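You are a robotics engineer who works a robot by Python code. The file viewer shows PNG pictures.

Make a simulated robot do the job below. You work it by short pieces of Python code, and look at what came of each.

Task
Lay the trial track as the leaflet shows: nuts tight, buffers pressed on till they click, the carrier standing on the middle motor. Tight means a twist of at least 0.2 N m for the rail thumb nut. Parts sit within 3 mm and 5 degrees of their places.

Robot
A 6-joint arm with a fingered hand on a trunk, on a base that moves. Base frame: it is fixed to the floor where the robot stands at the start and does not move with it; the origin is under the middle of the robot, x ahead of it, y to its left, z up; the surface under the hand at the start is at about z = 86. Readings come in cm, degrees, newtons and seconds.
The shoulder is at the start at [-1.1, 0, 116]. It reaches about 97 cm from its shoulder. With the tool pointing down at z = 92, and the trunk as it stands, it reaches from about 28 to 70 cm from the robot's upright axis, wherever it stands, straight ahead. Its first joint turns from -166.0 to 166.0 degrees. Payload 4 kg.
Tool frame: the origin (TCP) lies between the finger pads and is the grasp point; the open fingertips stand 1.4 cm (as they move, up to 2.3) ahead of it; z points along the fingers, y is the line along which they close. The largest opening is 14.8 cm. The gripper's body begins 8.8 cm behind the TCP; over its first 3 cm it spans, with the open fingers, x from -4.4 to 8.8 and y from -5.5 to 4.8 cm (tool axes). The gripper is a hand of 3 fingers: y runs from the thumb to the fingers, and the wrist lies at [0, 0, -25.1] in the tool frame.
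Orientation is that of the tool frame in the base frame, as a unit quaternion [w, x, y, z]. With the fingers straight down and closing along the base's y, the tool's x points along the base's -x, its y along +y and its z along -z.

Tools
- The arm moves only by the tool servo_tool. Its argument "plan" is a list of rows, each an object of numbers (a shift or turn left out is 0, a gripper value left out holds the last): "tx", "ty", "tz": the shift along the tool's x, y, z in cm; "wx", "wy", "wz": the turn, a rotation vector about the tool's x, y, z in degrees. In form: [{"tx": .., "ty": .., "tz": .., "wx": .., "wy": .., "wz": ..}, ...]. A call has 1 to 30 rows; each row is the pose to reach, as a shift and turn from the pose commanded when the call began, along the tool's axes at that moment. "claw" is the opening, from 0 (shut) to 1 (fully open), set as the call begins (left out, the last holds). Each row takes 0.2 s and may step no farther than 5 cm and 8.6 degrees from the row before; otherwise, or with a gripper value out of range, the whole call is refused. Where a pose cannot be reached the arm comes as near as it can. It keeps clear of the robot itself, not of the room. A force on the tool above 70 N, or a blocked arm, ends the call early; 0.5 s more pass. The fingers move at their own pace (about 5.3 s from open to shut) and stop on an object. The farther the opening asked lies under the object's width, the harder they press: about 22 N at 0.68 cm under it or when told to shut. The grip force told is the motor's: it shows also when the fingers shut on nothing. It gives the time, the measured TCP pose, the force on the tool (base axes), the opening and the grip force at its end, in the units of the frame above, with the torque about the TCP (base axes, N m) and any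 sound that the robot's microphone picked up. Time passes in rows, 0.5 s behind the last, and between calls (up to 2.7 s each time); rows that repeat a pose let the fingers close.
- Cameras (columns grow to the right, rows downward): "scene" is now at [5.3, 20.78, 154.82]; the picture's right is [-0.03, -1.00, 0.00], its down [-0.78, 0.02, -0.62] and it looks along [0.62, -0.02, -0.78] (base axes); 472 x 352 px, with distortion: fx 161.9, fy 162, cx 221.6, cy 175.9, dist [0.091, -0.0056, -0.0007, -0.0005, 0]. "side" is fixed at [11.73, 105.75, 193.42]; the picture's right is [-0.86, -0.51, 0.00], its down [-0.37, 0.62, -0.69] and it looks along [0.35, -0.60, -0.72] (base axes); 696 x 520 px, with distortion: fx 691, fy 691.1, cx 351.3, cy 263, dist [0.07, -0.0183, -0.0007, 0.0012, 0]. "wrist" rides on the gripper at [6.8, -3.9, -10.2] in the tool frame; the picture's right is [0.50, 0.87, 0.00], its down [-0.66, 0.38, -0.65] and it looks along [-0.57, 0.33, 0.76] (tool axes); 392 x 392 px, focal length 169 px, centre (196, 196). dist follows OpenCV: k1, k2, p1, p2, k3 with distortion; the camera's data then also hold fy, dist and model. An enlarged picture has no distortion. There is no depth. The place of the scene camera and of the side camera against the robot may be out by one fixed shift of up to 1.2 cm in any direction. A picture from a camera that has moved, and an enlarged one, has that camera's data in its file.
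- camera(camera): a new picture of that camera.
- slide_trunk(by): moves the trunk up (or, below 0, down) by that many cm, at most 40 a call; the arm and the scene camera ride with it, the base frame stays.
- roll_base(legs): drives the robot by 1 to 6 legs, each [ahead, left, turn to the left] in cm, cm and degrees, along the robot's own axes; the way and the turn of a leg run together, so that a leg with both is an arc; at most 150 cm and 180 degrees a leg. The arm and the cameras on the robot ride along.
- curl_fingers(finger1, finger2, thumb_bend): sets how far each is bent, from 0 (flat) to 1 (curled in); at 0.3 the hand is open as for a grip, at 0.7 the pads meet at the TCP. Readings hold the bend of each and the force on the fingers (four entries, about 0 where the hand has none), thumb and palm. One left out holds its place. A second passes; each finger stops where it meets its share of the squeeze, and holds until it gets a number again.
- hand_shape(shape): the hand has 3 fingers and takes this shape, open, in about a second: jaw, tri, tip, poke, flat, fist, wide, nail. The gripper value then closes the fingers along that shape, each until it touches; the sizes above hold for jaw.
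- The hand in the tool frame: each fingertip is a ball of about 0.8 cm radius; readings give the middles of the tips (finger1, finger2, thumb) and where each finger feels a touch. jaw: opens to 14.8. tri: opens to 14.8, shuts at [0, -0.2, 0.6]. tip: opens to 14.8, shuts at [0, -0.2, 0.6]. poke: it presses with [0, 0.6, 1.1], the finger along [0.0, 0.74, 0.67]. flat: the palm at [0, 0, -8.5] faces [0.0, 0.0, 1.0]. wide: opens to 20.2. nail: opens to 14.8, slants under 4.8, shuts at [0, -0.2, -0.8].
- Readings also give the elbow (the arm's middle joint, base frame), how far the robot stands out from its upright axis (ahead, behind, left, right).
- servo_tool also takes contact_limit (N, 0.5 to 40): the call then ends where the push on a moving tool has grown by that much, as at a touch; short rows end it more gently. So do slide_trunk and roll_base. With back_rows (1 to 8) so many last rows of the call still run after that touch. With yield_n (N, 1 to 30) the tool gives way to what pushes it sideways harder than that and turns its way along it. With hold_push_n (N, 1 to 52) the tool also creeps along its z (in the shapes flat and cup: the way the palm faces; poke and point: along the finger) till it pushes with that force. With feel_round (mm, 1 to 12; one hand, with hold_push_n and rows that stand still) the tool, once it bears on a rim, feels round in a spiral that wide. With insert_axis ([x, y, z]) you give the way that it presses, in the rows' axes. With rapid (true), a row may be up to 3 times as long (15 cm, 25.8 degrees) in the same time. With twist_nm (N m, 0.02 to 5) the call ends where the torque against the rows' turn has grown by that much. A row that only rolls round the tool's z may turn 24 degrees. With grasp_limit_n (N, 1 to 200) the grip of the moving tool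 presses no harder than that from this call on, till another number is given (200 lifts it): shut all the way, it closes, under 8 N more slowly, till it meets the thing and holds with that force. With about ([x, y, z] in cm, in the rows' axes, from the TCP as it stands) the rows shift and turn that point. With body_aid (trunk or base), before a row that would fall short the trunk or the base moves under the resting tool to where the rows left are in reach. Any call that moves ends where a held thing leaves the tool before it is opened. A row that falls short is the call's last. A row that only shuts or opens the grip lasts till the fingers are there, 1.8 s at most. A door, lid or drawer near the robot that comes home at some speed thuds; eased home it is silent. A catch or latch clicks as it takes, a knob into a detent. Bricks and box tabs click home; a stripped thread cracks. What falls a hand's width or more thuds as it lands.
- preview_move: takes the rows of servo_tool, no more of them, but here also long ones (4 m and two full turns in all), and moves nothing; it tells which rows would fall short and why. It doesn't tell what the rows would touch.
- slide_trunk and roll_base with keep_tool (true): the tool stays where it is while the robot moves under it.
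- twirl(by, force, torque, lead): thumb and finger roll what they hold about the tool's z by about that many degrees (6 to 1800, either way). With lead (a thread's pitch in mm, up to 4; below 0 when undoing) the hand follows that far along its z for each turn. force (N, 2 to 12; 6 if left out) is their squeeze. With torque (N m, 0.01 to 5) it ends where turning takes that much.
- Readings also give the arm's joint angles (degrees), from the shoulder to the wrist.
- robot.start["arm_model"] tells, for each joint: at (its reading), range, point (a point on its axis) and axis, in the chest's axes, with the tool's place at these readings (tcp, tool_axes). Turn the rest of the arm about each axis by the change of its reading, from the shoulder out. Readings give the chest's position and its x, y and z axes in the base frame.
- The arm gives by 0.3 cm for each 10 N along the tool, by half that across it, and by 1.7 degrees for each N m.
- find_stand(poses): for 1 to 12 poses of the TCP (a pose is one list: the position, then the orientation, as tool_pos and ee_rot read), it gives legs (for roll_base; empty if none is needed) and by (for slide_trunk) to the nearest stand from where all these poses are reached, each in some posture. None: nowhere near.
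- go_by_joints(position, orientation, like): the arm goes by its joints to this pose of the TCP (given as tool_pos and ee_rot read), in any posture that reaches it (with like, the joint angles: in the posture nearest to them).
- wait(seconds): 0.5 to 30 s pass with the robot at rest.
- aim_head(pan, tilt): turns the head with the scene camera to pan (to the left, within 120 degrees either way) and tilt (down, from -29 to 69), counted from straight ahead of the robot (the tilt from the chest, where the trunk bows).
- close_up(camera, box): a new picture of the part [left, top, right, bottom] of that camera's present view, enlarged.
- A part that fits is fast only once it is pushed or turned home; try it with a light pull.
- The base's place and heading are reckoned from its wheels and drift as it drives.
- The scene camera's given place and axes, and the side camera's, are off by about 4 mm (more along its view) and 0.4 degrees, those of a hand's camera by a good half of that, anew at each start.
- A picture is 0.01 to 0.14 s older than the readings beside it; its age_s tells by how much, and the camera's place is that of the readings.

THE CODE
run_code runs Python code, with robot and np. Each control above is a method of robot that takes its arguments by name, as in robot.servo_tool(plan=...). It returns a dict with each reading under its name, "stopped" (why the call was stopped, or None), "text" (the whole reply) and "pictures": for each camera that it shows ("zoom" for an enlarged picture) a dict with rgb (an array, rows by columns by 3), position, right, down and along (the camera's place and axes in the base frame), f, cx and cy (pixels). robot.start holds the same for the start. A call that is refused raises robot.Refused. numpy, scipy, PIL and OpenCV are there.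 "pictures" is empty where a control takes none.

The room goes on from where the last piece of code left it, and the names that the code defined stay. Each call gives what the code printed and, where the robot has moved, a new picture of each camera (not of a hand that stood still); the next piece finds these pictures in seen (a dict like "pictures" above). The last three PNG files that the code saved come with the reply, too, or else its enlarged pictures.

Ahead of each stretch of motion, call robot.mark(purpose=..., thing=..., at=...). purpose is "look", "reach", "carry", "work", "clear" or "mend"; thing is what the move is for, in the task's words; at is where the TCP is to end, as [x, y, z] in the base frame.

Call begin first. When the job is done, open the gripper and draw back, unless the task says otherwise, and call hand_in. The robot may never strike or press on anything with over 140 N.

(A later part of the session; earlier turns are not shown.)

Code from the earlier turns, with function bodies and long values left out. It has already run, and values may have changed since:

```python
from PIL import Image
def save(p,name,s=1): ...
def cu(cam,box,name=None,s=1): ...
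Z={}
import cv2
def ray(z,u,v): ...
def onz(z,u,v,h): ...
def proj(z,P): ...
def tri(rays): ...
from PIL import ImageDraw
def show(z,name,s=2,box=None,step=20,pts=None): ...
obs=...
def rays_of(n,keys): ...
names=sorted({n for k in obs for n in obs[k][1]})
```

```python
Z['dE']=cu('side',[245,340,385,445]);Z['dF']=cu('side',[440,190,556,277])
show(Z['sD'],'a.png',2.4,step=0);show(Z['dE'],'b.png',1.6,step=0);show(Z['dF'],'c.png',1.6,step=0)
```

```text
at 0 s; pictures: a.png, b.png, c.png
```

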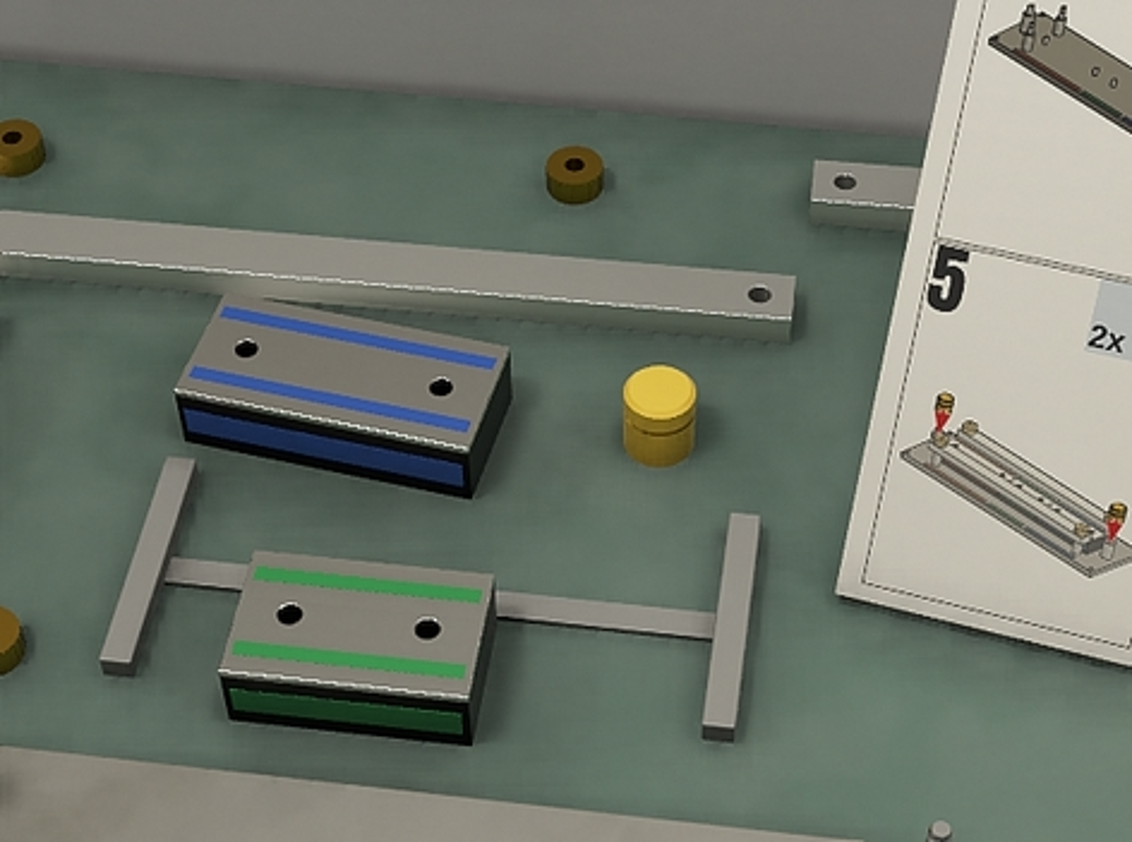

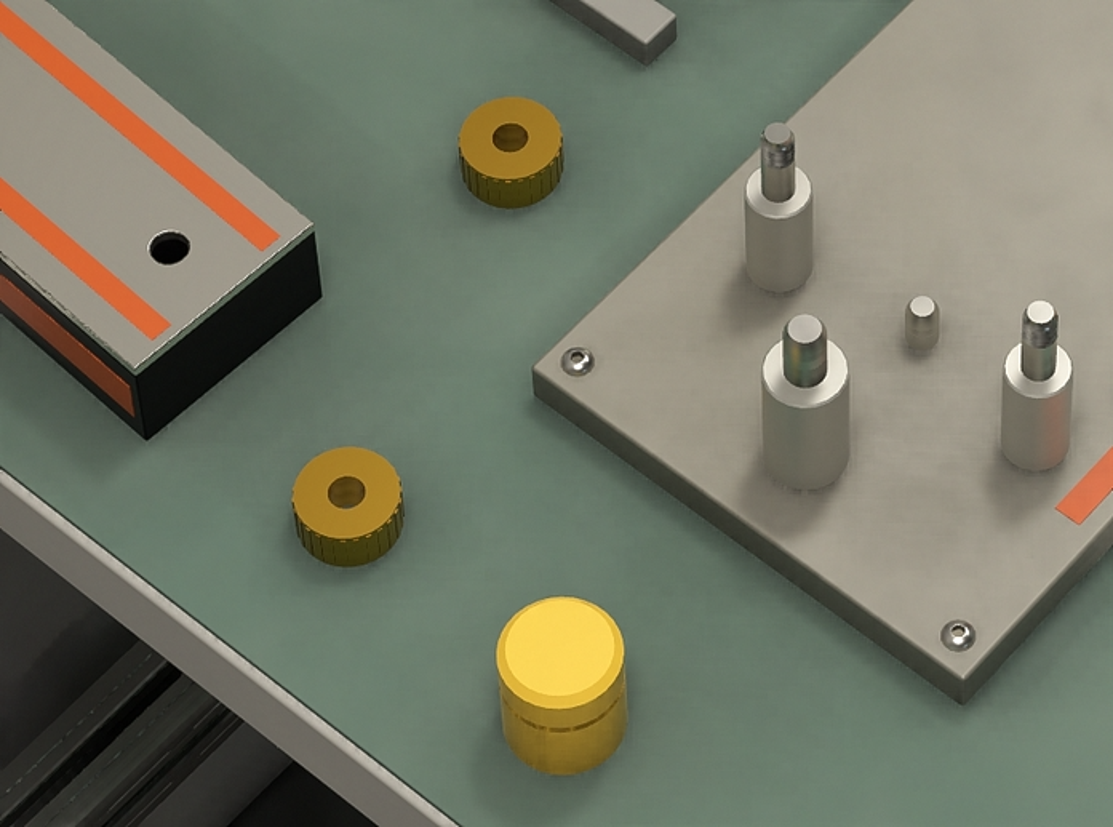

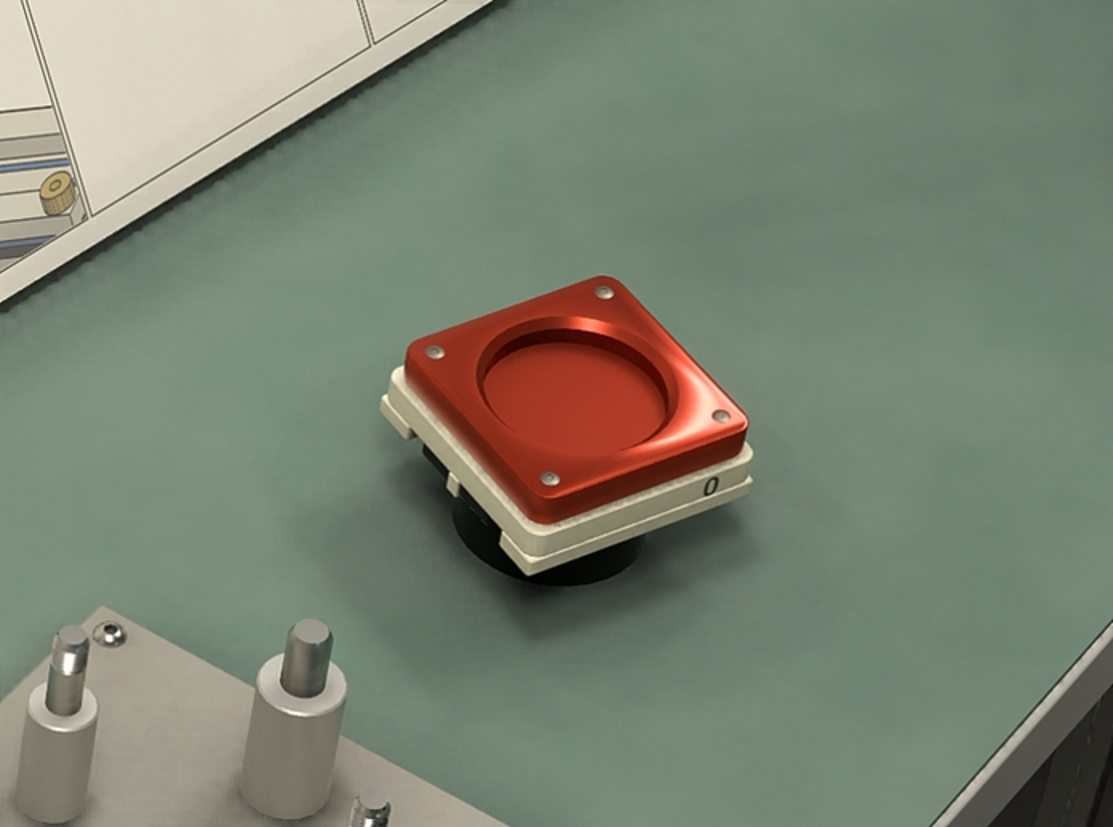

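```python
Z['sF']=cu('scene',[250,183,310,228]);show(Z['sF'],'a.png',2.4,step=0)
z=cu('side',[405,178,453,214]);show(z,'b.png',1.4,step=0)
Z['wF']=cu('wrist',[185,85,250,150]);show(Z['wF'],'c.png',2.4,step=0)
```

```text
at 0 s; pictures: a.png, b.png, c.png
```

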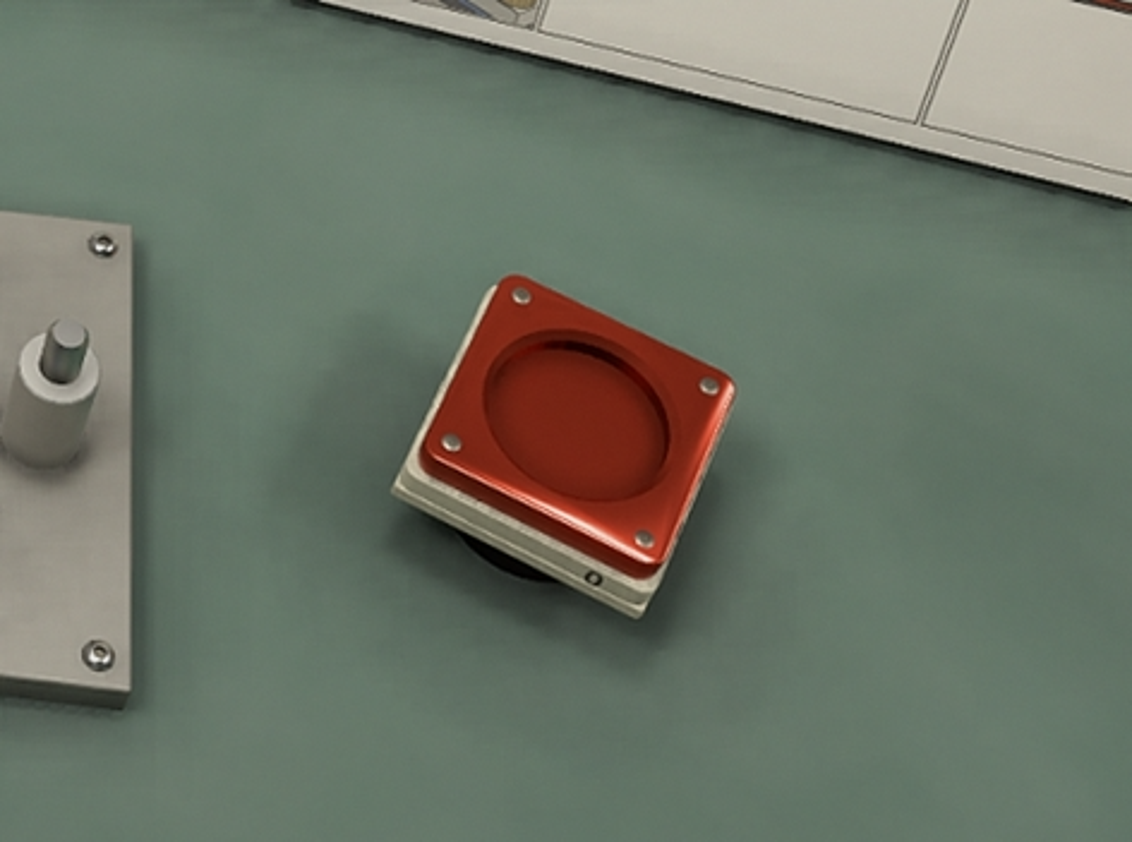

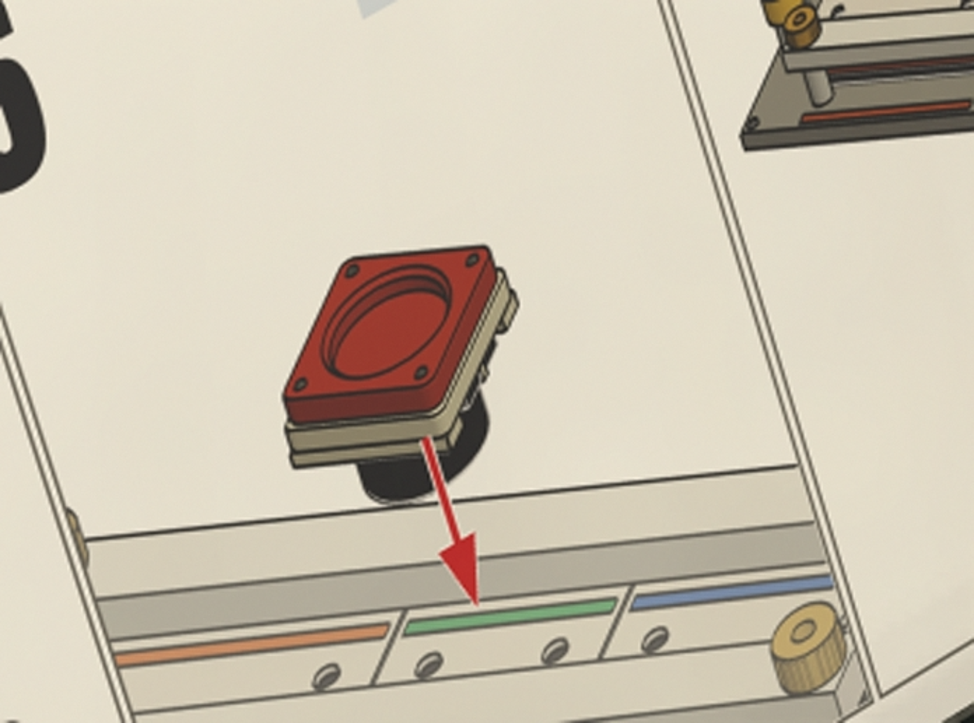

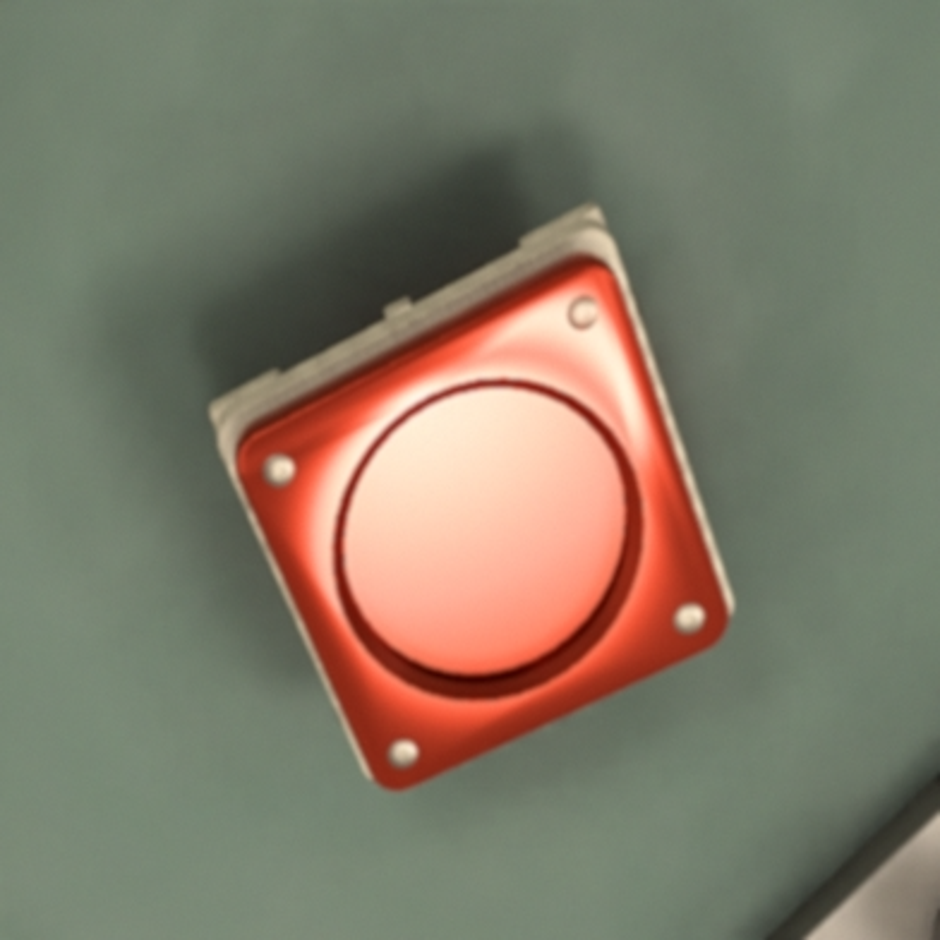

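```python
z=cu('side',[462,145,510,181]);show(z,'a.png',1.4,step=0)
z=cu('side',[435,160,483,196]);show(z,'b.png',1.4,step=0)
z=cu('scene',[370,100,472,200]);show(z,'c.png',2.2,step=0)
```

```text
at 0 s; pictures: a.png, b.png, c.png
```

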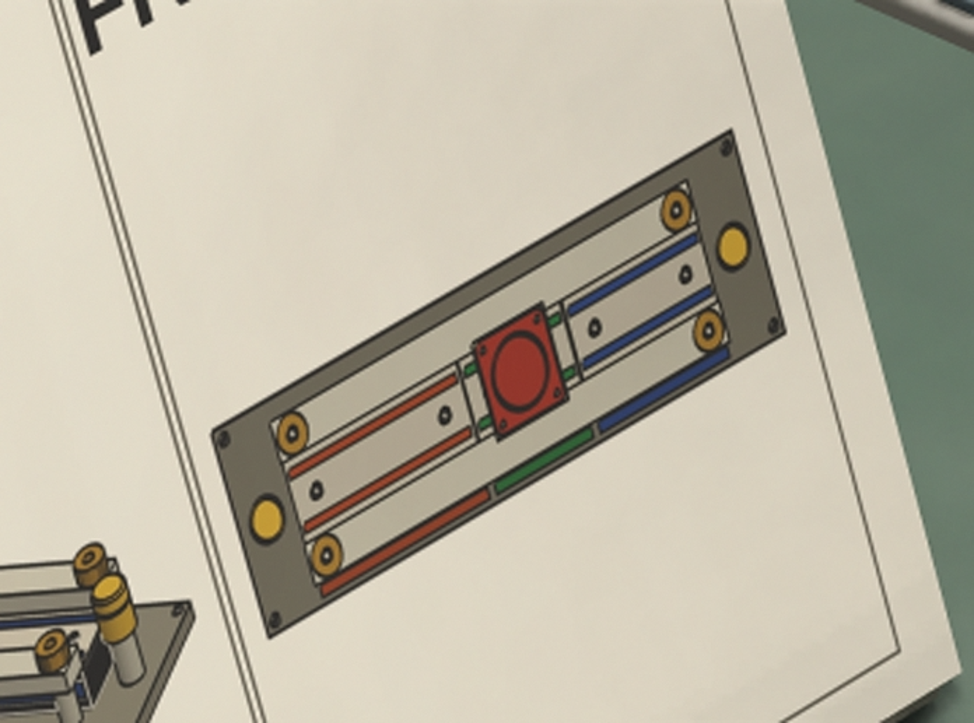

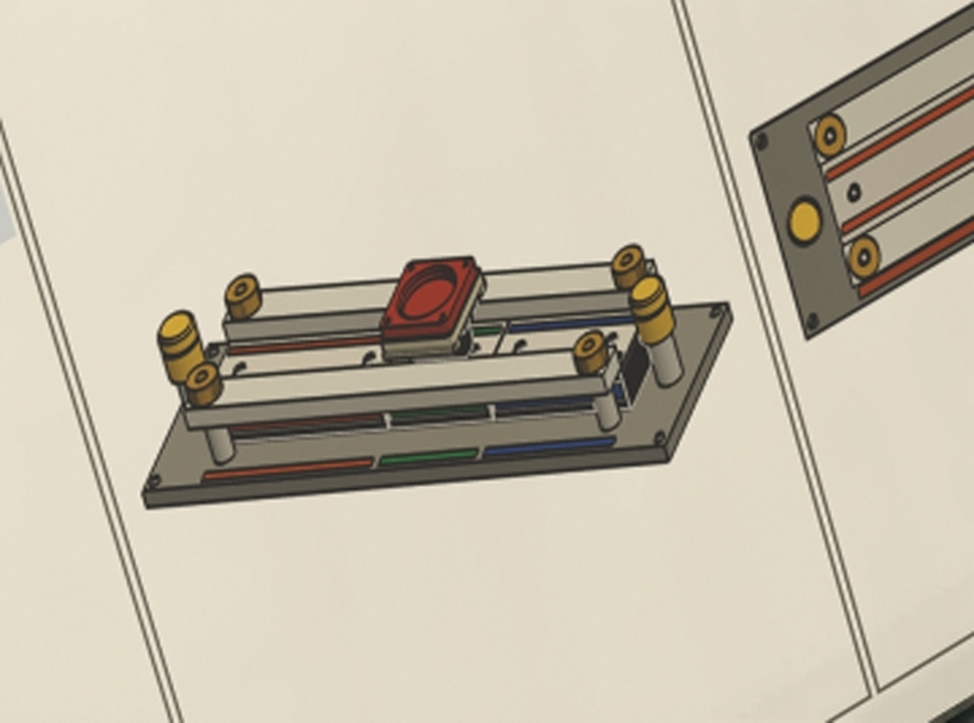

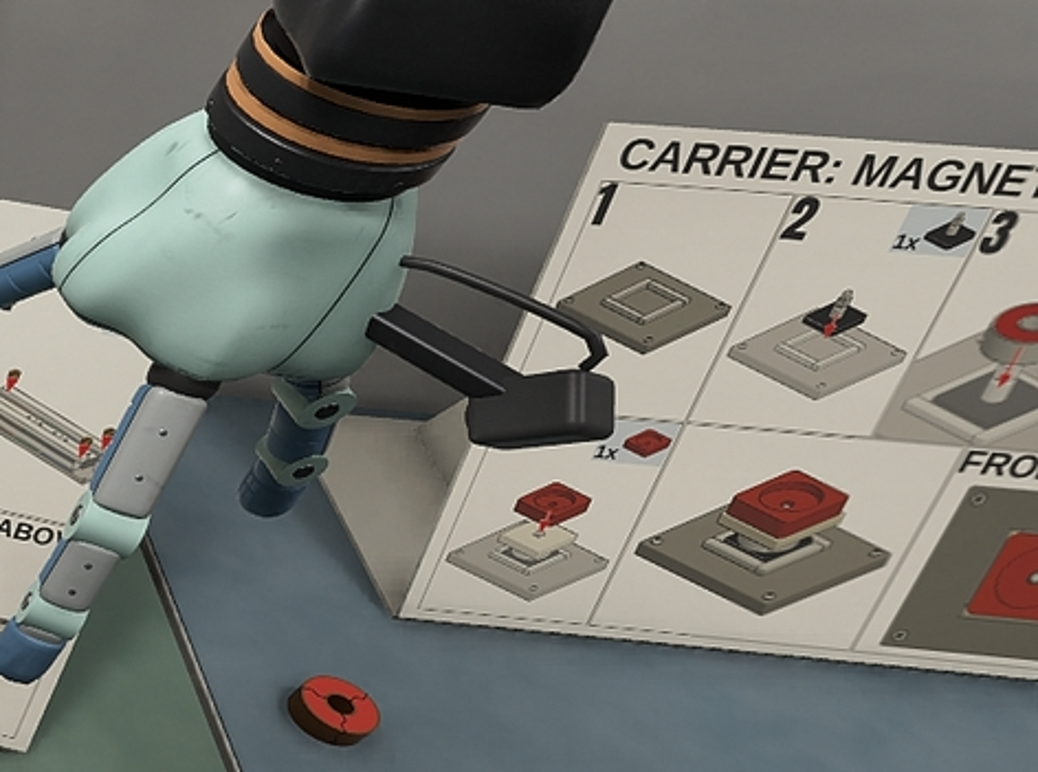

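```python
from scipy.spatial.transform import Rotation as Rot
from scipy.optimize import least_squares
obs.update({
'dC':(1.6,dict(nA=(156,163),r1L=(315,273),oF=(460,385),oN=(760,641),oFR=(498,279),oFL=(321,408),oNR=(904,618),oNL=(729,761),t_oNR=(913,690),bL=(884,51),r1FL=(241,285),r1NL=(310,333),t_r1NL=(318,365))),
'dD':(1.6,dict(nB=(112,129),r1R=(478,74),uB=(589,205),bR=(421,381),bL=(200,526),bFR=(411,298),bNR=(538,402),bFL=(84,510),bNL=(211,620),t_bNL=(217,689),t_bNR=(540,472),gR=(777,547),gL=(659,656),gFR=(744,462),gNR=(899,558),gFL=(534,652),gNL=(692,753),t_gNL=(692,820),t_gNR=(898,627),lfBL=(936,238))),
'sC':(2.4,dict(nA=(583,137),r1L=(541,228),oF=(464,307),oN=(352,513),oFL=(418,267),oFR=(549,283),oNL=(261,542),oNR=(405,566),t_oNR=(424,613),bL=(817,348),bR=(1011,386),gL=(860,613),gR=(998,628),nC=(555,631),nD=(260,687),r1FL=(519,206),r1NL=(501,245),t_r1NL=(508,269))),
'sD':(2.4,dict(nB=(574,164),r2L=(844,181),r1R=(759,294),uB=(660,389),bL=(246,348),bR=(441,386),bFL=(223,294),bFR=(510,347),bNL=(175,389),bNR=(467,449),t_bNR=(472,497),t_bNL=(184,440),gFL=(253,551),gFR=(495,575),gNL=(219,671),gNR=(470,697),t_gNR=(472,744),t_gNL=(229,719),lfBL=(836,594))),
'dE':(1.6,dict(nC=(510,137),nD=(346,492),uA=(560,647),oN=(169,247))),
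'd3':(1.5,dict(r2L=(228,481),r1R=(323,614))),
's1':(2.2,dict(uA=(98,586))),
'dF':(1.6,dict(kFL=(434,352),kFR=(604,292),kNR=(721,416),kNL=(549,479))),
'sF':(2.4,dict(kFL=(521,295),kFR=(709,385),kNR=(644,539),kNL=(451,442))),
'wF':(2.4,dict(kFL=(403,752),kFR=(280,468),kNR=(583,312),kNL=(690,617))),
})
ST={}  # picture -> base station index (0 default)
def group(n):
    if n.startswith('t_'): return 'table'
    if n.startswith('sc'): return 'screw'
    if n.startswith('st'): return 'stud'
    if n.startswith('po'): return 'post'
    if n[0]=='p': return 'pin'
    if n[0]=='c': return 'plate'
    if n[0] in 'obg': return 'motor'
    if n[0]=='n': return 'nut'
    if n[0]=='r': return 'rail'
    if n[0]=='u': return 'buf'
    if n[0]=='k': return 'car'
    if n[0]=='M': return 'motorset'
    return n
def corr(z,kind,par,st=0):
    # corrected camera, in the world (= station 0) frame
    R=np.array([z['right'],z['down'],z['along']]).T
    U,_,Vt=np.linalg.svd(R);R=U@Vt
    c=par[kind]; p=np.array(z['position'],float)+R@c[:3]
    if kind!='w': p=p+par['shift']
    R=R@Rot.from_rotvec(np.radians(c[3:6])).as_matrix()
    if kind!='d' and st>0:
        p=st2w(p,par,st); R=Rot.from_euler('z',par['st%d'%st][2],degrees=True).as_matrix()@R
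    o=dict(z);o.update(position=p,right=R[:,0],down=R[:,1],along=R[:,2]);return o
STC={}
def st2w(p,par,st):
    if st==0: return np.array(p,float)
    s=par['st%d'%st];c=np.array([*STC[st],0.])
    return Rot.from_euler('z',s[2],degrees=True).apply(np.array(p,float)-c)+c+[s[0],s[1],0]
def w2st(p,par,st):
    if st==0: return np.array(p,float)
    s=par['st%d'%st];c=np.array([*STC[st],0.])
    return Rot.from_euler('z',-s[2],degrees=True).apply(np.array(p,float)-c-[s[0],s[1],0])+c
def BA(verbose=True):
    global PAR,LM,GZ
    names=sorted({n for k in obs for n in obs[k][1]}); gs=sorted({group(n) for n in names})
    blocks=[('d',[.3,.3,.5,.3,.3,.3]),('s',[.3,.3,.5,.3,.3,.3]),('w',[.15,.15,.25,.17,.17,.17]),('shift',[.6,.6,.6])]+[('st%d'%i,[1,1,1]) for i in sorted(STC)]
    jit=[k for k in obs if k[0]=='w']
    blocks+=[('j'+k,[.03,.03,.03,.04,.04,.04]) for k in jit]
    sig=np.concatenate([b[1] for b in blocks]); nc=len(sig)
    P0={}
    for n in names:
        rr=rays_of(n,'dsw'); P0[n]=LM[n] if 'LM' in globals() and n in LM else (tri(rr)[0] if len(rr)>1 else rr[0][0]+rr[0][1]*(88-rr[0][0][2])/rr[0][1][2])
    x0=np.concatenate([np.zeros(nc),np.array([P0[n][:2] for n in names]).ravel(),[np.mean([P0[n][2] for n in names if group(n)==g]) for g in gs]])
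    gi=np.array([gs.index(group(n)) for n in names])
    idx={k:[names.index(n) for n in obs[k][1]] for k in obs}; px={k:np.array(list(obs[k][1].values()),float)/obs[k][0]-.5 for k in obs}
    def unpack(x):
        par={};i=0
        for b,s in blocks: par[b]=x[i:i+len(s)];i+=len(s)
        xy=x[nc:nc+2*len(names)].reshape(-1,2);gz=x[nc+2*len(names):]
        return par,np.c_[xy,gz[gi]],gz
    def res(x,det=False):
        par,P,gz=unpack(x);out=[x[:nc]/sig];D={}
        for k in obs:
            pp=par
            if k in jit: pp=dict(par);pp['w']=par['w']+par['j'+k]
            z=corr(Z[k],k[0],pp,ST.get(k,0)); Q=P[idx[k]]
            dist=(Q-z['position'])@z['along']
            e=(proj(z,Q)-px[k])*dist[:,None]/z['f']; D[k]=e
            s=np.maximum(0.5*dist/z['f'],0.015)
            out.append((e/s[:,None]).ravel())
        return D if det else np.concatenate(out)
    r=least_squares(res,x0,loss='soft_l1',f_scale=2)
    PAR,P,gz=unpack(r.x);LM=dict(zip(names,P));GZ=dict(zip(gs,gz))
    C=np.linalg.inv(r.jac.T@r.jac);sd=np.sqrt(np.diag(C))
    if verbose:
        print({k:np.round(v,2).tolist() for k,v in PAR.items() if k[0]!='j'}); print({k:round(v,2) for k,v in GZ.items()},'sd z',sd[-1].round(2),'sd xy',sd[nc:nc+2].round(2),'sd w',sd[12:18].round(2))
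        D=res(r.x,True)
        print({k:round(float(np.abs(D[k]).max()),2) for k in D})
BA()
for n in LM: print(n,LM[n],end='; ')
```

```text
{'d': [0.15, -0.01, -0.19, 0.34, -0.09, -0.05], 's': [-0.06, -0.18, 0.23, -0.18, -0.1, 0.23], 'w': [0.0, -0.02, 0.04, 0.01, -0.04, 0.04], 'shift': [0.16, 0.06, 0.44]}
{'buf': np.float64(88.67), 'car': np.float64(90.14), 'lfBL': np.float64(86.13), 'motor': np.float64(88.77), 'nut': np.float64(87.03), 'pin': np.float64(88.22), 'plate': np.float64(86.98), 'post': np.float64(92.01), 'rail': np.float64(87.2), 'screw': np.float64(87.17), 'stud': np.float64(92.23), 'table': np.float64(85.86)} sd z 0.32 sd xy [0.31 0.31] sd w [0.15 0.15 0.24 0.14 0.14 0.13]
{'dA': 0.03, 'dB': 0.02, 'sA': 0.08, 'sB': 0.05, 'wA': 0.05, 'dC': 0.02, 'dD': 0.02, 'sC': 0.1, 'sD': 0.09, 'dE': 0.01, 'd3': 0.01, 's1': 0.08, 'dF': 0.01, 'sF': 0.03, 'wF': 0.01}
bFL [73.95 34.39 88.77]; bFR [70.61 23.02 88.77]; bL [70.87 33.28 88.77]; bNL [68.72 35.88 88.77]; bNR [65.34 24.63 88.77]; bR [68.6  25.64 88.77]; cLF [54.59 47.38 86.98]; cLN [41.92 49.45 86.98]; cRF [47.34  3.23 86.98]; cRN [34.69  5.31 86.98]; gFL [60.62 32.41 88.77]; gFR [59.23 23.63 88.77]; gL [57.67 30.86 88.77]; gNL [55.21 33.24 88.77]; gNR [53.82 24.53 88.77]; gR [56.87 25.92 88.77]; kFL [43.14 -5.15 90.14]; kFR [40.53 -9.05 90.14]; kNL [39.23 -2.55 90.14]; kNR [36.64 -6.46 90.14]; lfBL [60.02 11.   86.13]; nA [85.73 44.68 87.03]; nB [83.14 20.29 87.03]; nC [58.59 42.17 87.03]; nD [56.4  52.41 87.03]; oF [73.6  47.42 88.77]; oFL [76.06 49.68 88.77]; oFR [74.82 44.3  88.77]; oN [62.95 49.86 88.77]; oNL [61.64 52.95 88.77]; oNR [60.43 47.61 88.77]; p1 [47.24 42.06 88.22]; p2 [45.46 31.25 88.22]; p3 [44.82 27.32 88.22]; p4 [44.01 22.4  88.22]; p5 [43.36 18.47 88.22]; p6 [42.09 10.6  88.22]; poL [47.94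 46.18 92.01]; poR [41.41  6.48 92.01]; r1FL [81.19 46.79 87.2 ]; r1L [79.83 45.57 87.2 ]; r1NL [78.75 47.13 87.2 ]; r1R [74.85 12.86 87.2 ]; r2L [81.45  8.79 87.2 ]; scLF [53.76 46.75 87.17]; scLN [42.56 48.56 87.17]; scRF [46.76  4.1  87.17]; scRN [35.57  5.9  87.17]; stLF [51.13 42.02 92.23]; stLN [43.58 43.26 92.23]; stRF [45.79  9.43 92.23]; stRN [38.2  10.62 92.23]; t_bNL [68.75 35.92 85.86]; t_bNR [65.36 24.63 85.86]; t_gNL [55.24 33.22 85.86]; t_gNR [53.79 24.52 85.86]; t_oNR [60.43 47.62 85.86]; t_r1NL [78.76 47.11 85.86]; uA [49.45 54.12 88.67]; uB [68.24 17.18 88.67];
at 0 s; pictures: none, as the robot has not moved
```

```python
TH=np.degrees(np.arctan2(*(LM['p1']-LM['p6'])[:2]));print(TH)
U=np.array([np.cos(np.radians(TH)),-np.sin(np.radians(TH)),0]);V=np.array([np.sin(np.radians(TH)),np.cos(np.radians(TH)),0]);K=np.array([0,0,1.])
def uv(P): P=np.array(P);return np.array([P@U,P@V,P[2]])
def xy(u,v,z): return u*U+v*V+z*K
D0=corr(robot.start['pictures']['side'],'d',PAR);S0=corr(robot.start['pictures']['scene'],'s',PAR)
for n,p in dict(backL=(143,321),frontL=(354,487),frontR=(615,191),lfBR=(510,179),lfBL=(382,255),lfbase=(327,213)).items(): print(n,uv(onz(D0,*p,85.9)))
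print('TL',uv(tri([ray(D0,337,126),ray(S0,249,117)])[0]))
d3=corr(Z['d3'],'d',PAR)
for p in [(176,487),(229,515),(531,211),(550,265)]: print('r2',uv(onz(d3,p[0]/1.5-.5,p[1]/1.5-.5,87.2)))
for n in LM: print(n,uv(LM[n]),end='; ')
def Rdown(yaw):  # tool pointing down, tool y along heading yaw (deg from base x)
    y=np.array([np.cos(np.radians(yaw)),np.sin(np.radians(yaw)),0]);z=-K;return np.array([np.cross(y,z),y,z]).T
def quat(R): q=Rot.from_matrix(R).as_quat();return [q[3],q[0],q[1],q[2]]
def Rof(q): return Rot.from_quat([q[1],q[2],q[3],q[0]]).as_matrix()
print()
for n in ['nA','nB','r2L','oF','stRN']:
    r=robot.find_stand(poses=[[*LM[n],*quat(Rdown(90))]]);print(n,r['text'])
z=cu('side',[480,200,696,520]);show(z,'a.png',1.4,step=0)
z=cu('scene',[180,220,400,352]);show(z,'b.png',2,step=0)
```

```text
9.288187529785738
backL [83.24 65.07 85.9 ]
frontL [28.26 65.17 85.9 ]
frontR [ 28.36 -32.76  85.9 ]
lfBR [ 49.92 -20.98  85.9 ]
lfBL [57.87 19.73 85.9 ]
lfbase [76.29 17.05 85.9 ]
TL [ 71.63  18.22 112.66]
r2 [80.17 23.23 87.2 ]
r2 [77.73 23.11 87.2 ]
r2 [80.47  3.14 87.2 ]
r2 [77.86  5.16 87.2 ]
bFL [67.43 45.88 88.77]; bFR [65.97 34.12 88.77]; bL [64.57 44.28 88.77]; bNL [62.03 46.5  88.77]; bNR [60.51 34.85 88.77]; bR [63.56 36.37 88.77]; cLF [46.23 55.57 86.98]; cLN [33.39 55.56 86.98]; cRF [46.2  10.83 86.98]; cRN [33.37 10.84 86.98]; gFL [54.6  41.77 88.77]; gFR [54.64 32.88 88.77]; gL [51.93 39.76 88.77]; gNL [49.12 41.72 88.77]; gNR [49.16 32.89 88.77]; gR [51.94 34.76 88.77]; kFL [43.41  1.88 90.14]; kFR [41.46 -2.39 90.14]; kNL [39.13  3.82 90.14]; kNR [37.2  -0.46 90.14]; lfBL [57.46 20.54 86.13]; nA [77.39 57.93 87.03]; nB [78.78 33.44 87.03]; nC [51.01 51.08 87.03]; nD [47.2  60.82 87.03]; oF [64.98 58.68 88.77]; oFL [67.04 61.31 88.77]; oFR [66.69 55.79 88.77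]; oN [54.08 59.37 88.77]; oNL [52.29 62.2  88.77]; oNR [51.95 56.74 88.77]; p1 [39.83 49.14 88.22]; p2 [39.82 38.18 88.22]; p3 [39.82 34.19 88.22]; p4 [39.81 29.21 88.22]; p5 [39.81 25.23 88.22]; p6 [39.83 17.26 88.22]; poL [39.86 53.31 92.01]; poR [39.83 13.08 92.01]; r1FL [72.58 59.29 87.2 ]; r1L [71.43 57.86 87.2 ]; r1NL [70.11 59.22 87.2 ]; r1R [71.79 24.78 87.2 ]; r2L [78.97 21.82 87.2 ]; scLF [45.51 54.81 87.17]; scLN [34.16 54.79 87.17]; scRF [45.49 11.6  87.17]; scRN [34.15 11.57 87.17]; stLF [43.68 49.72 92.23]; stLN [36.03 49.72 92.23]; stRF [43.67 16.7  92.23]; stRN [35.98 16.65 92.23]; t_bNL [62.05 46.54 85.86]; t_bNR [60.53 34.86 85.86]; t_gNL [49.15 41.7  85.86]; t_gNR [49.13 32.88 85.86]; t_oNR [51.95 56.75 85.86]; t_r1NL [70.13 59.2  85.86]; uA [40.07 61.39 88.67]; uB [64.57 27.97 88.67]; 
nA legs: [[37.5, 22.5, 0.0]]
by: -20.0
nB legs: [[37.5, 15.0, 0.0]]
by: -20.0
r2L legs: [[30.0, 0.0, 0.0]]
by: -20.0
oF legs: [[22.5, 30.0, 0.0]]
by: -10.0
stRN legs: []
by: 0.0
at 0 s; pictures: scene, wrist, side, a.png, b.png
```

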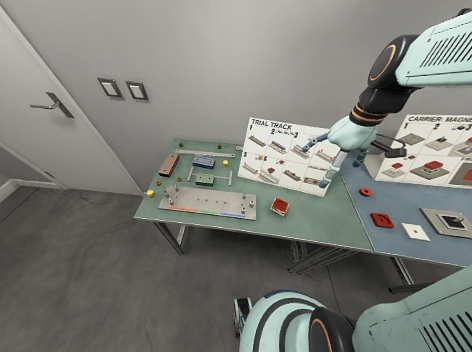

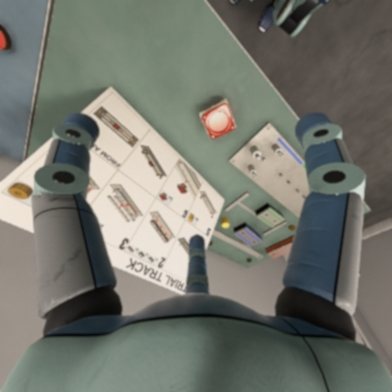

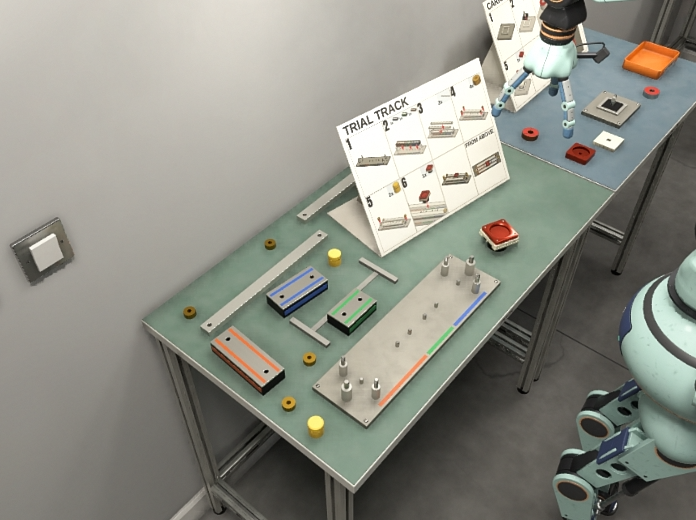

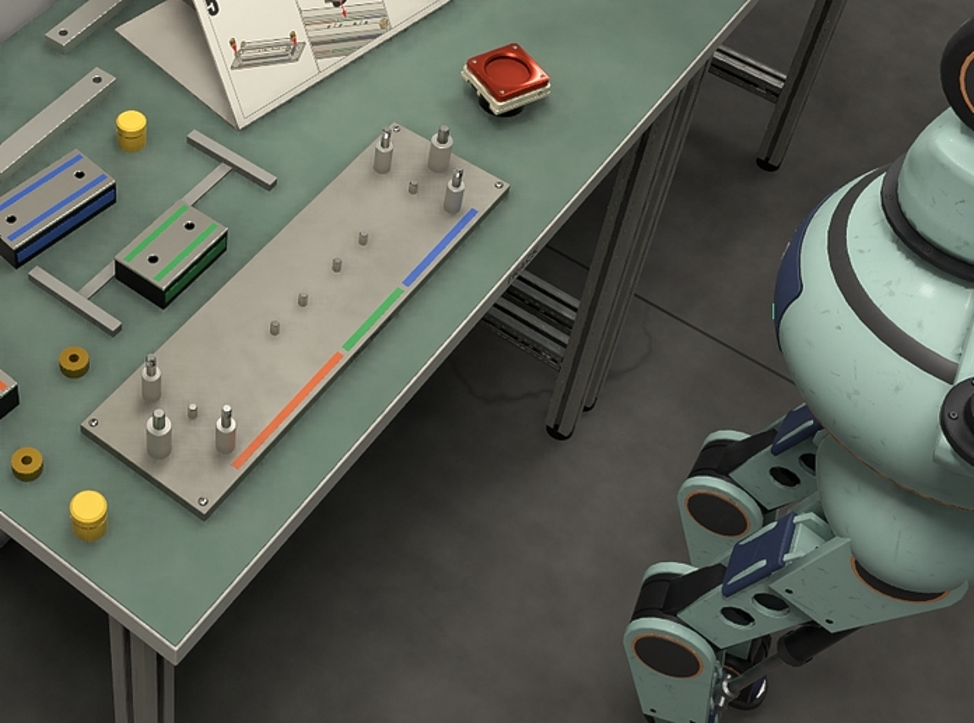

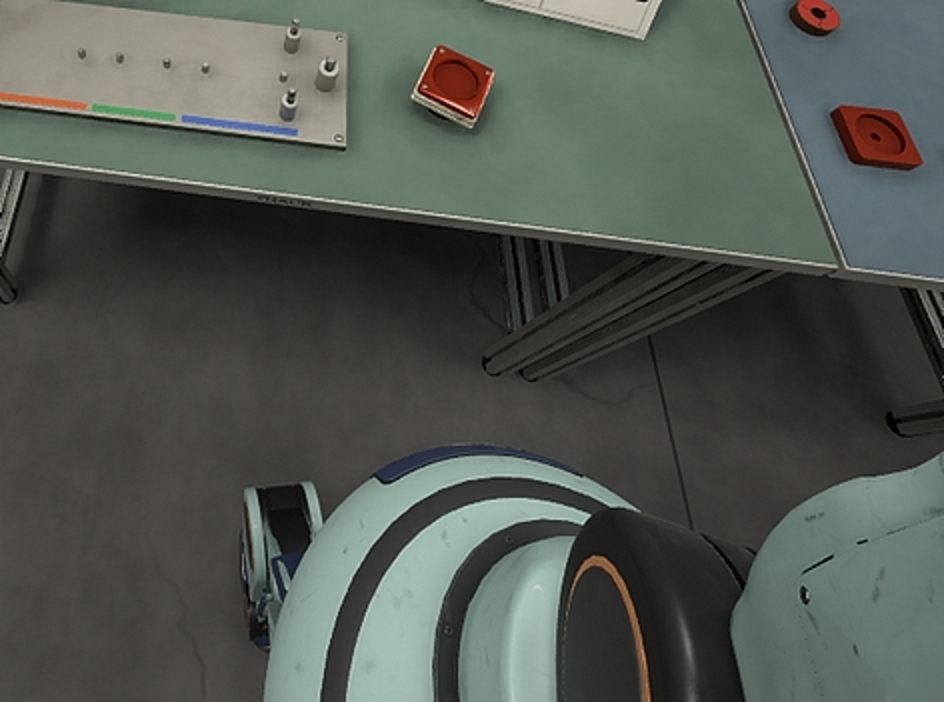

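```python
za=corr(cu('side',[480,200,696,520]),'d',PAR);zb=corr(cu('scene',[180,220,400,352]),'s',PAR)
rs=[ray(za,p[0]/1.4-.5,p[1]/1.4-.5) for p in [(774,300),(783,255),(810,210),(850,182),(782,360),(805,405),(840,445)]]+[ray(zb,p[0]/2-.5,p[1]/2-.5) for p in [(480,443),(420,453),(375,476),(320,530),(285,595),(265,690),(550,456),(600,482),(635,508)]]
def f(x):
    c=np.array([x[0],0,x[1]]);s=x[2:5]
    return [ (np.linalg.norm(np.cross((c-o)/s,d/s))/np.linalg.norm(d/s)-1)*20 for o,d in rs]
r=least_squares(f,[-4,85,18,18,18]);print(r.x,r.fun)
# knee
print('knee',tri([ray(za,665/1.4,568/1.4),ray(zb,280/2,490/2)]))
# wall/floor line
for p in [(165,519),(207,493)]: print(uv(onz(D0,*p,0)))
CUR=dict(p=np.array(robot.start['tool_pos']),R=Rof(robot.start['ee_rot']))
def row(p,R,p0=None,R0=None):
    p0=CUR['p'] if p0 is None else p0;R0=CUR['R'] if R0 is None else R0
    t=R0.T@(np.array(p)-p0);w=np.degrees(Rot.from_matrix(R0.T@R).as_rotvec())
    return dict(zip(['tx','ty','tz','wx','wy','wz'],[float(a) for a in (*t,*w)]))
for x,zz in [(68,87.5),(69,87.5),(70,87.5),(71,87.5),(73,87.5),(76,87.5),(79,87.5),(29,89),(27,89),(25,92)]:
    r=robot.preview_move(plan=[row([50,0,100],CUR['R']),row([x,0,zz],CUR['R'])]);print(x,r['text'])
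z=cu('side',[100,280,300,520]);show(z,'a.png',1.4,step=0);Z['dW']=z
z=cu('scene',[0,130,180,260]);show(z,'b.png',2,step=0);Z['sW']=z
```

```text
[-7.69 86.37 18.48 17.22 12.89] [-0.03  0.01  0.18 -0.04  0.11  0.07 -0.1  -0.01 -0.15 -0.18 -0.02  0.15 -0.04  0.13  0.02 -0.11]
knee (array([ 9.47, 10.72, 48.45]), [0.13862361961305958, 0.13862361961306188])
[90.62 74.11  0.  ]
[87.21 61.38  0.  ]
68 every row is in reach
fingertips at the last pose, as now bent (base frame): [[61.0, 4.2, 86.9], [75.2, 4.2, 86.9], [68.1, -8.1, 86.9]]
69 every row is in reach
fingertips at the last pose, as now bent (base frame): [[62.0, 4.2, 86.9], [76.2, 4.2, 86.9], [69.1, -8.1, 86.9]]
70 every row is in reach
fingertips at the last pose, as now bent (base frame): [[63.0, 4.2, 86.9], [77.2, 4.2, 86.9], [70.1, -8.1, 86.9]]
71 every row is in reach
fingertips at the last pose, as now bent (base frame): [[64.0, 4.2, 86.9], [78.2, 4.2, 86.9], [71.1, -8.1, 86.9]]
73 would fall short: row 2 (row 2: the arm is stretched; short by 2.1 cm and 0.0 degrees; no clear posture reaches the last pose from here; it does with the base 10.0 cm ahead and 0.0 to the left; it does with the tool turned by [21.0, -21.0, 0.0] degrees about the base axes; with body_aid the robot looks for a place from which the rows are in reach)
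fingertips at the last pose, as now bent (base frame): [[66.0, 4.2, 86.9], [80.2, 4.2, 86.9], [73.1, -8.1, 86.9]]
76 would fall short: row 2 (row 2: the arm is stretched; short by 5.4 cm and 0.0 degrees; no clear posture reaches the last pose from here; it does with the base 10.0 cm ahead and 0.0 to the left; it does with the tool turned by [0.0, -30.0, 0.0] degrees about the base axes; with body_aid the robot looks for a place from which the rows are in reach)
fingertips at the last pose, as now bent (base frame): [[69.0, 4.2, 86.9], [83.2, 4.2, 86.9], [76.1, -8.1, 86.9]]
79 would fall short: row 2 (row 2: the arm is stretched; short by 8.6 cm and 0.0 degrees; no clear posture reaches the last pose from here; it does with the base 20.0 cm ahead and 0.0 to the left; with body_aid the robot looks for a place from which the rows are in reach)
fingertips at the last pose, as now bent (base frame): [[72.0, 4.2, 86.9], [86.2, 4.2, 86.9], [79.1, -8.1, 86.9]]
29 every row is in reach
fingertips at the last pose, as now bent (base frame): [[22.0, 4.2, 88.4], [36.2, 4.2, 88.4], [29.1, -8.1, 88.4]]
27 every row is in reach
fingertips at the last pose, as now bent (base frame): [[20.0, 4.2, 88.4], [34.2, 4.2, 88.4], [27.1, -8.1, 88.4]]
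25 would fall short: row 2 (row 2: joint 3 at its end (1 is at the shoulder); short by 1.8 cm and 0.0 degrees; the last pose is in reach with the trunk moved by -5.0 cm; with body_aid the robot looks for a place from which the rows are in reach)
fingertips at the last pose, as now bent (base frame): [[18.0, 4.2, 91.4], [32.2, 4.2, 91.4], [25.1, -8.1, 91.4]]
at 0 s; pictures: scene, wrist, side, a.png, b.png
```

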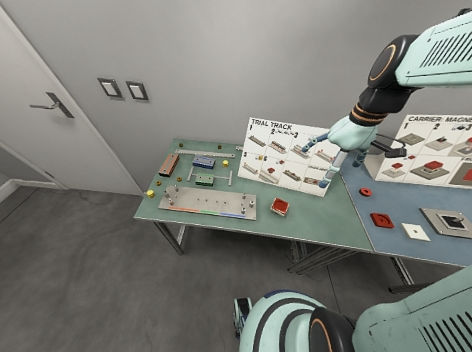

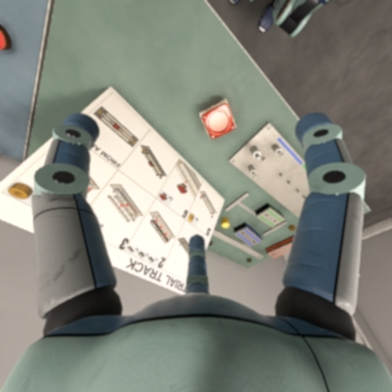

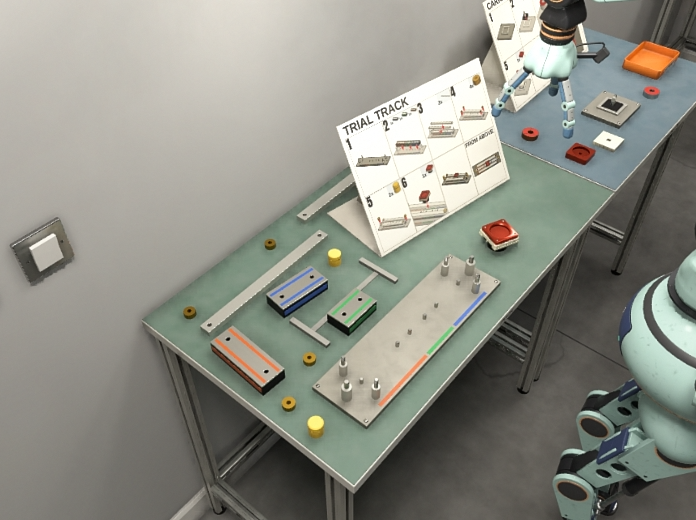

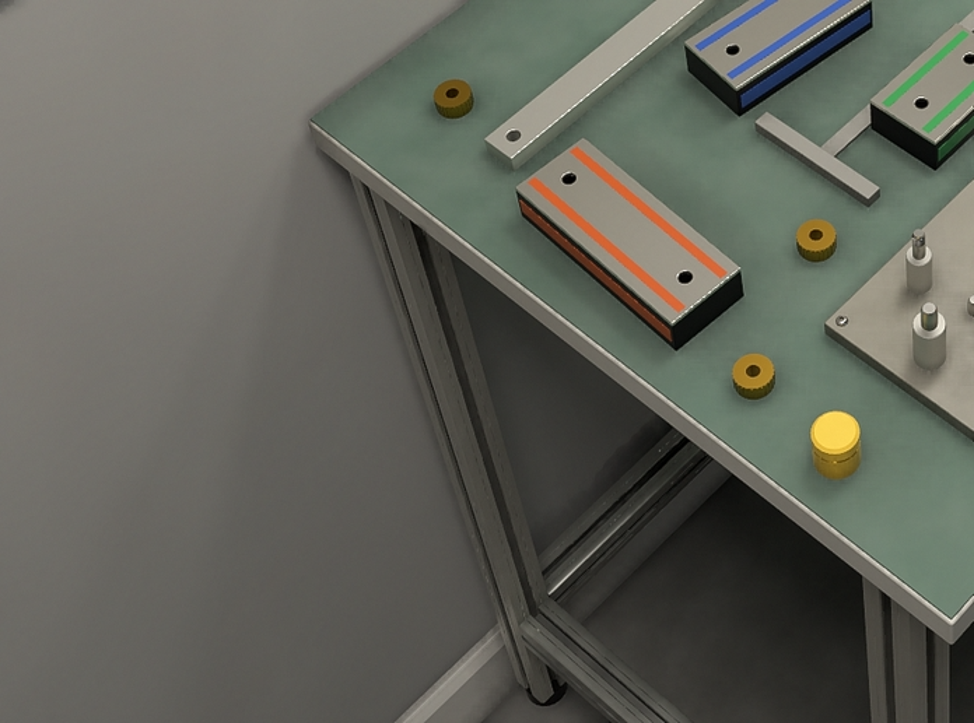

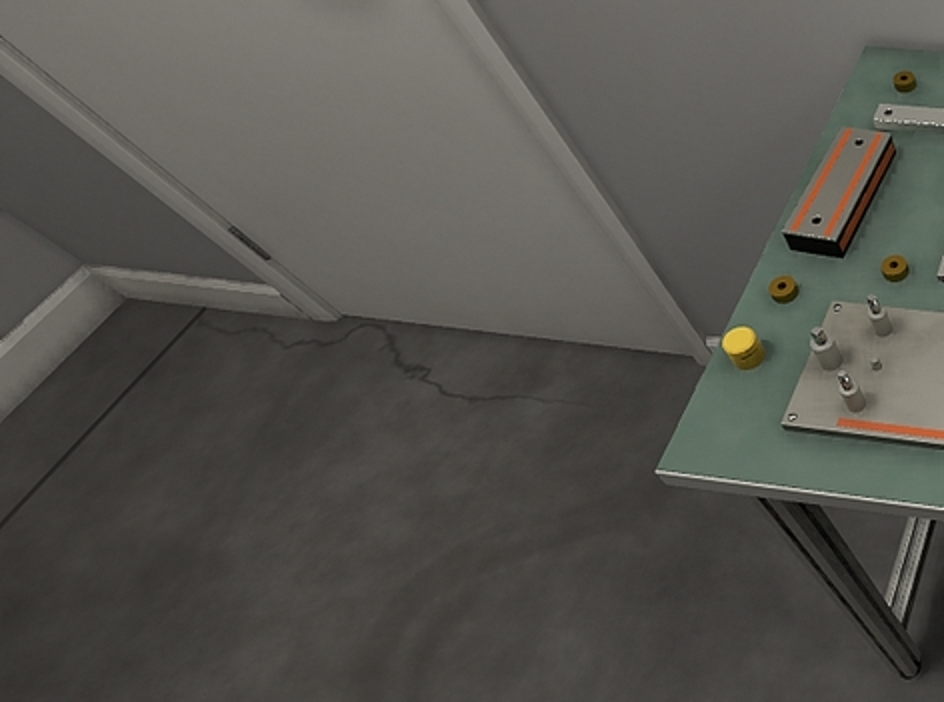

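```python
zs=corr(Z['sW'],'s',PAR)
for p in [(345,315),(690,356),(127,298),(912,675)]: print(uv(onz(zs,p[0]/2-.5,p[1]/2-.5,0)))
print('switch',uv(tri([ray(D0,45,251),ray(S0,137,90)])[0]))
LOG=[]
def upd(r,quiet=False):
    CUR.update(p=np.array(r['tool_pos']),R=Rof(r['ee_rot']),r=r);LOG.append({k:v for k,v in r.items() if k!='pictures'})
    if not quiet:
        P,R=tool()
        print('t',r['time_s'],'uv',P,'yaw %.2f'%yawof(R),'tilt',np.degrees(R[:2,2]),'F',r['wrist_force'],'T',r['wrist_torque'],'w',r['width'],'g',r['grasp_force'],'stop',r['stopped'])
    return r
STN=0
T2W=np.array([U,V,K]).T
def stR(st=None):
    st=STN if st is None else st
    return Rot.from_euler('z',PAR['st%d'%st][2] if st else 0,degrees=True).as_matrix()
def tool():  # tool pose in table axes
    return T2W.T@st2w(CUR['p'],PAR,STN),T2W.T@stR()@CUR['R']
def t2b(P): return w2st(T2W@np.array(P,float),PAR,STN)
def yawof(R): return np.degrees(np.arctan2(R[1,1],R[0,1]))
def mark(purpose,thing,P): robot.mark(purpose=purpose,thing=thing,at=[round(float(a),1) for a in t2b(P)])
upd(robot.start)
d=xy(4,38,0)[:2]-[.13,.15];th=-TH-0.1
al=Rot.from_euler('z',-th/2-.1,degrees=True).apply([*d,0])
mark('reach','blue motor',[64.4,42.9,88.2])
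r=robot.roll_base(legs=[[float(al[0]),float(al[1]),float(th)]])
STN=1;STC[1]=r['robot x, y, heading'][:2];PAR['st1']=np.zeros(3)
upd(r);print(r['text'])
```

```text
[ 85.28 199.46   0.  ]
[ 85.23 123.02   0.  ]
[ 83.21 248.74   0.  ]
[32.93 61.42  0.  ]
switch [ 83.93  76.51 114.33]
t 0.0 uv [ 40.11  -5.75 117.93] yaw 99.29 tilt [0. 0.] F [1.0, 0.3, 0.2] T [0.0, 0.0, 0.02] w 14.81 g 0.1 stop None
t 3.9 uv [ 42.83  25.47 117.94] yaw 89.77 tilt [0. 0.] F [-1.0, 0.3, -0.5] T [-0.01, 0.01, -0.02] w 14.81 g 0.0 stop None
time_s: 3.9
tool_pos: [46.38, 18.22, 117.94]
ee_rot: [0.0, 0.083, 0.997, 0.0]
wrist_force: [-1.0, 0.3, -0.5]
wrist_torque: [-0.01, 0.01, -0.02]
width: 14.81
grasp_force: 0.0
shape: jaw
bend: [0.3, 0.3, 0.3]
finger forces: [0.0, 0.0, 0.0, 0.1, 0.0, 0.0]
fingertips: [[7.1, 4.13, 0.58], [-7.12, 4.09, 0.61], [-0.01, -8.12, 0.58]]
joint angles: [17.9, 2.2, 0.0, 105.7, 1.6, 67.4, -108.4]
elbow: [16.89, 33.69, 152.61]
trunk travel left (down, up): [-30.7, 0.9]
robot x, y, heading: [9.9, 36.38, -9.7]
stands out: [47.0, 26.0, 33.6, 26.0]
chest position: [6.07, 37.32, 116.28]
chest axes: [[0.9826, -0.1647, -0.0857], [0.1654, 0.9862, 0.0005], [0.0845, -0.0146, 0.9963]]
head pan, tilt: [-1.5, 51.5]
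at 4 s; pictures: scene, wrist, side
```

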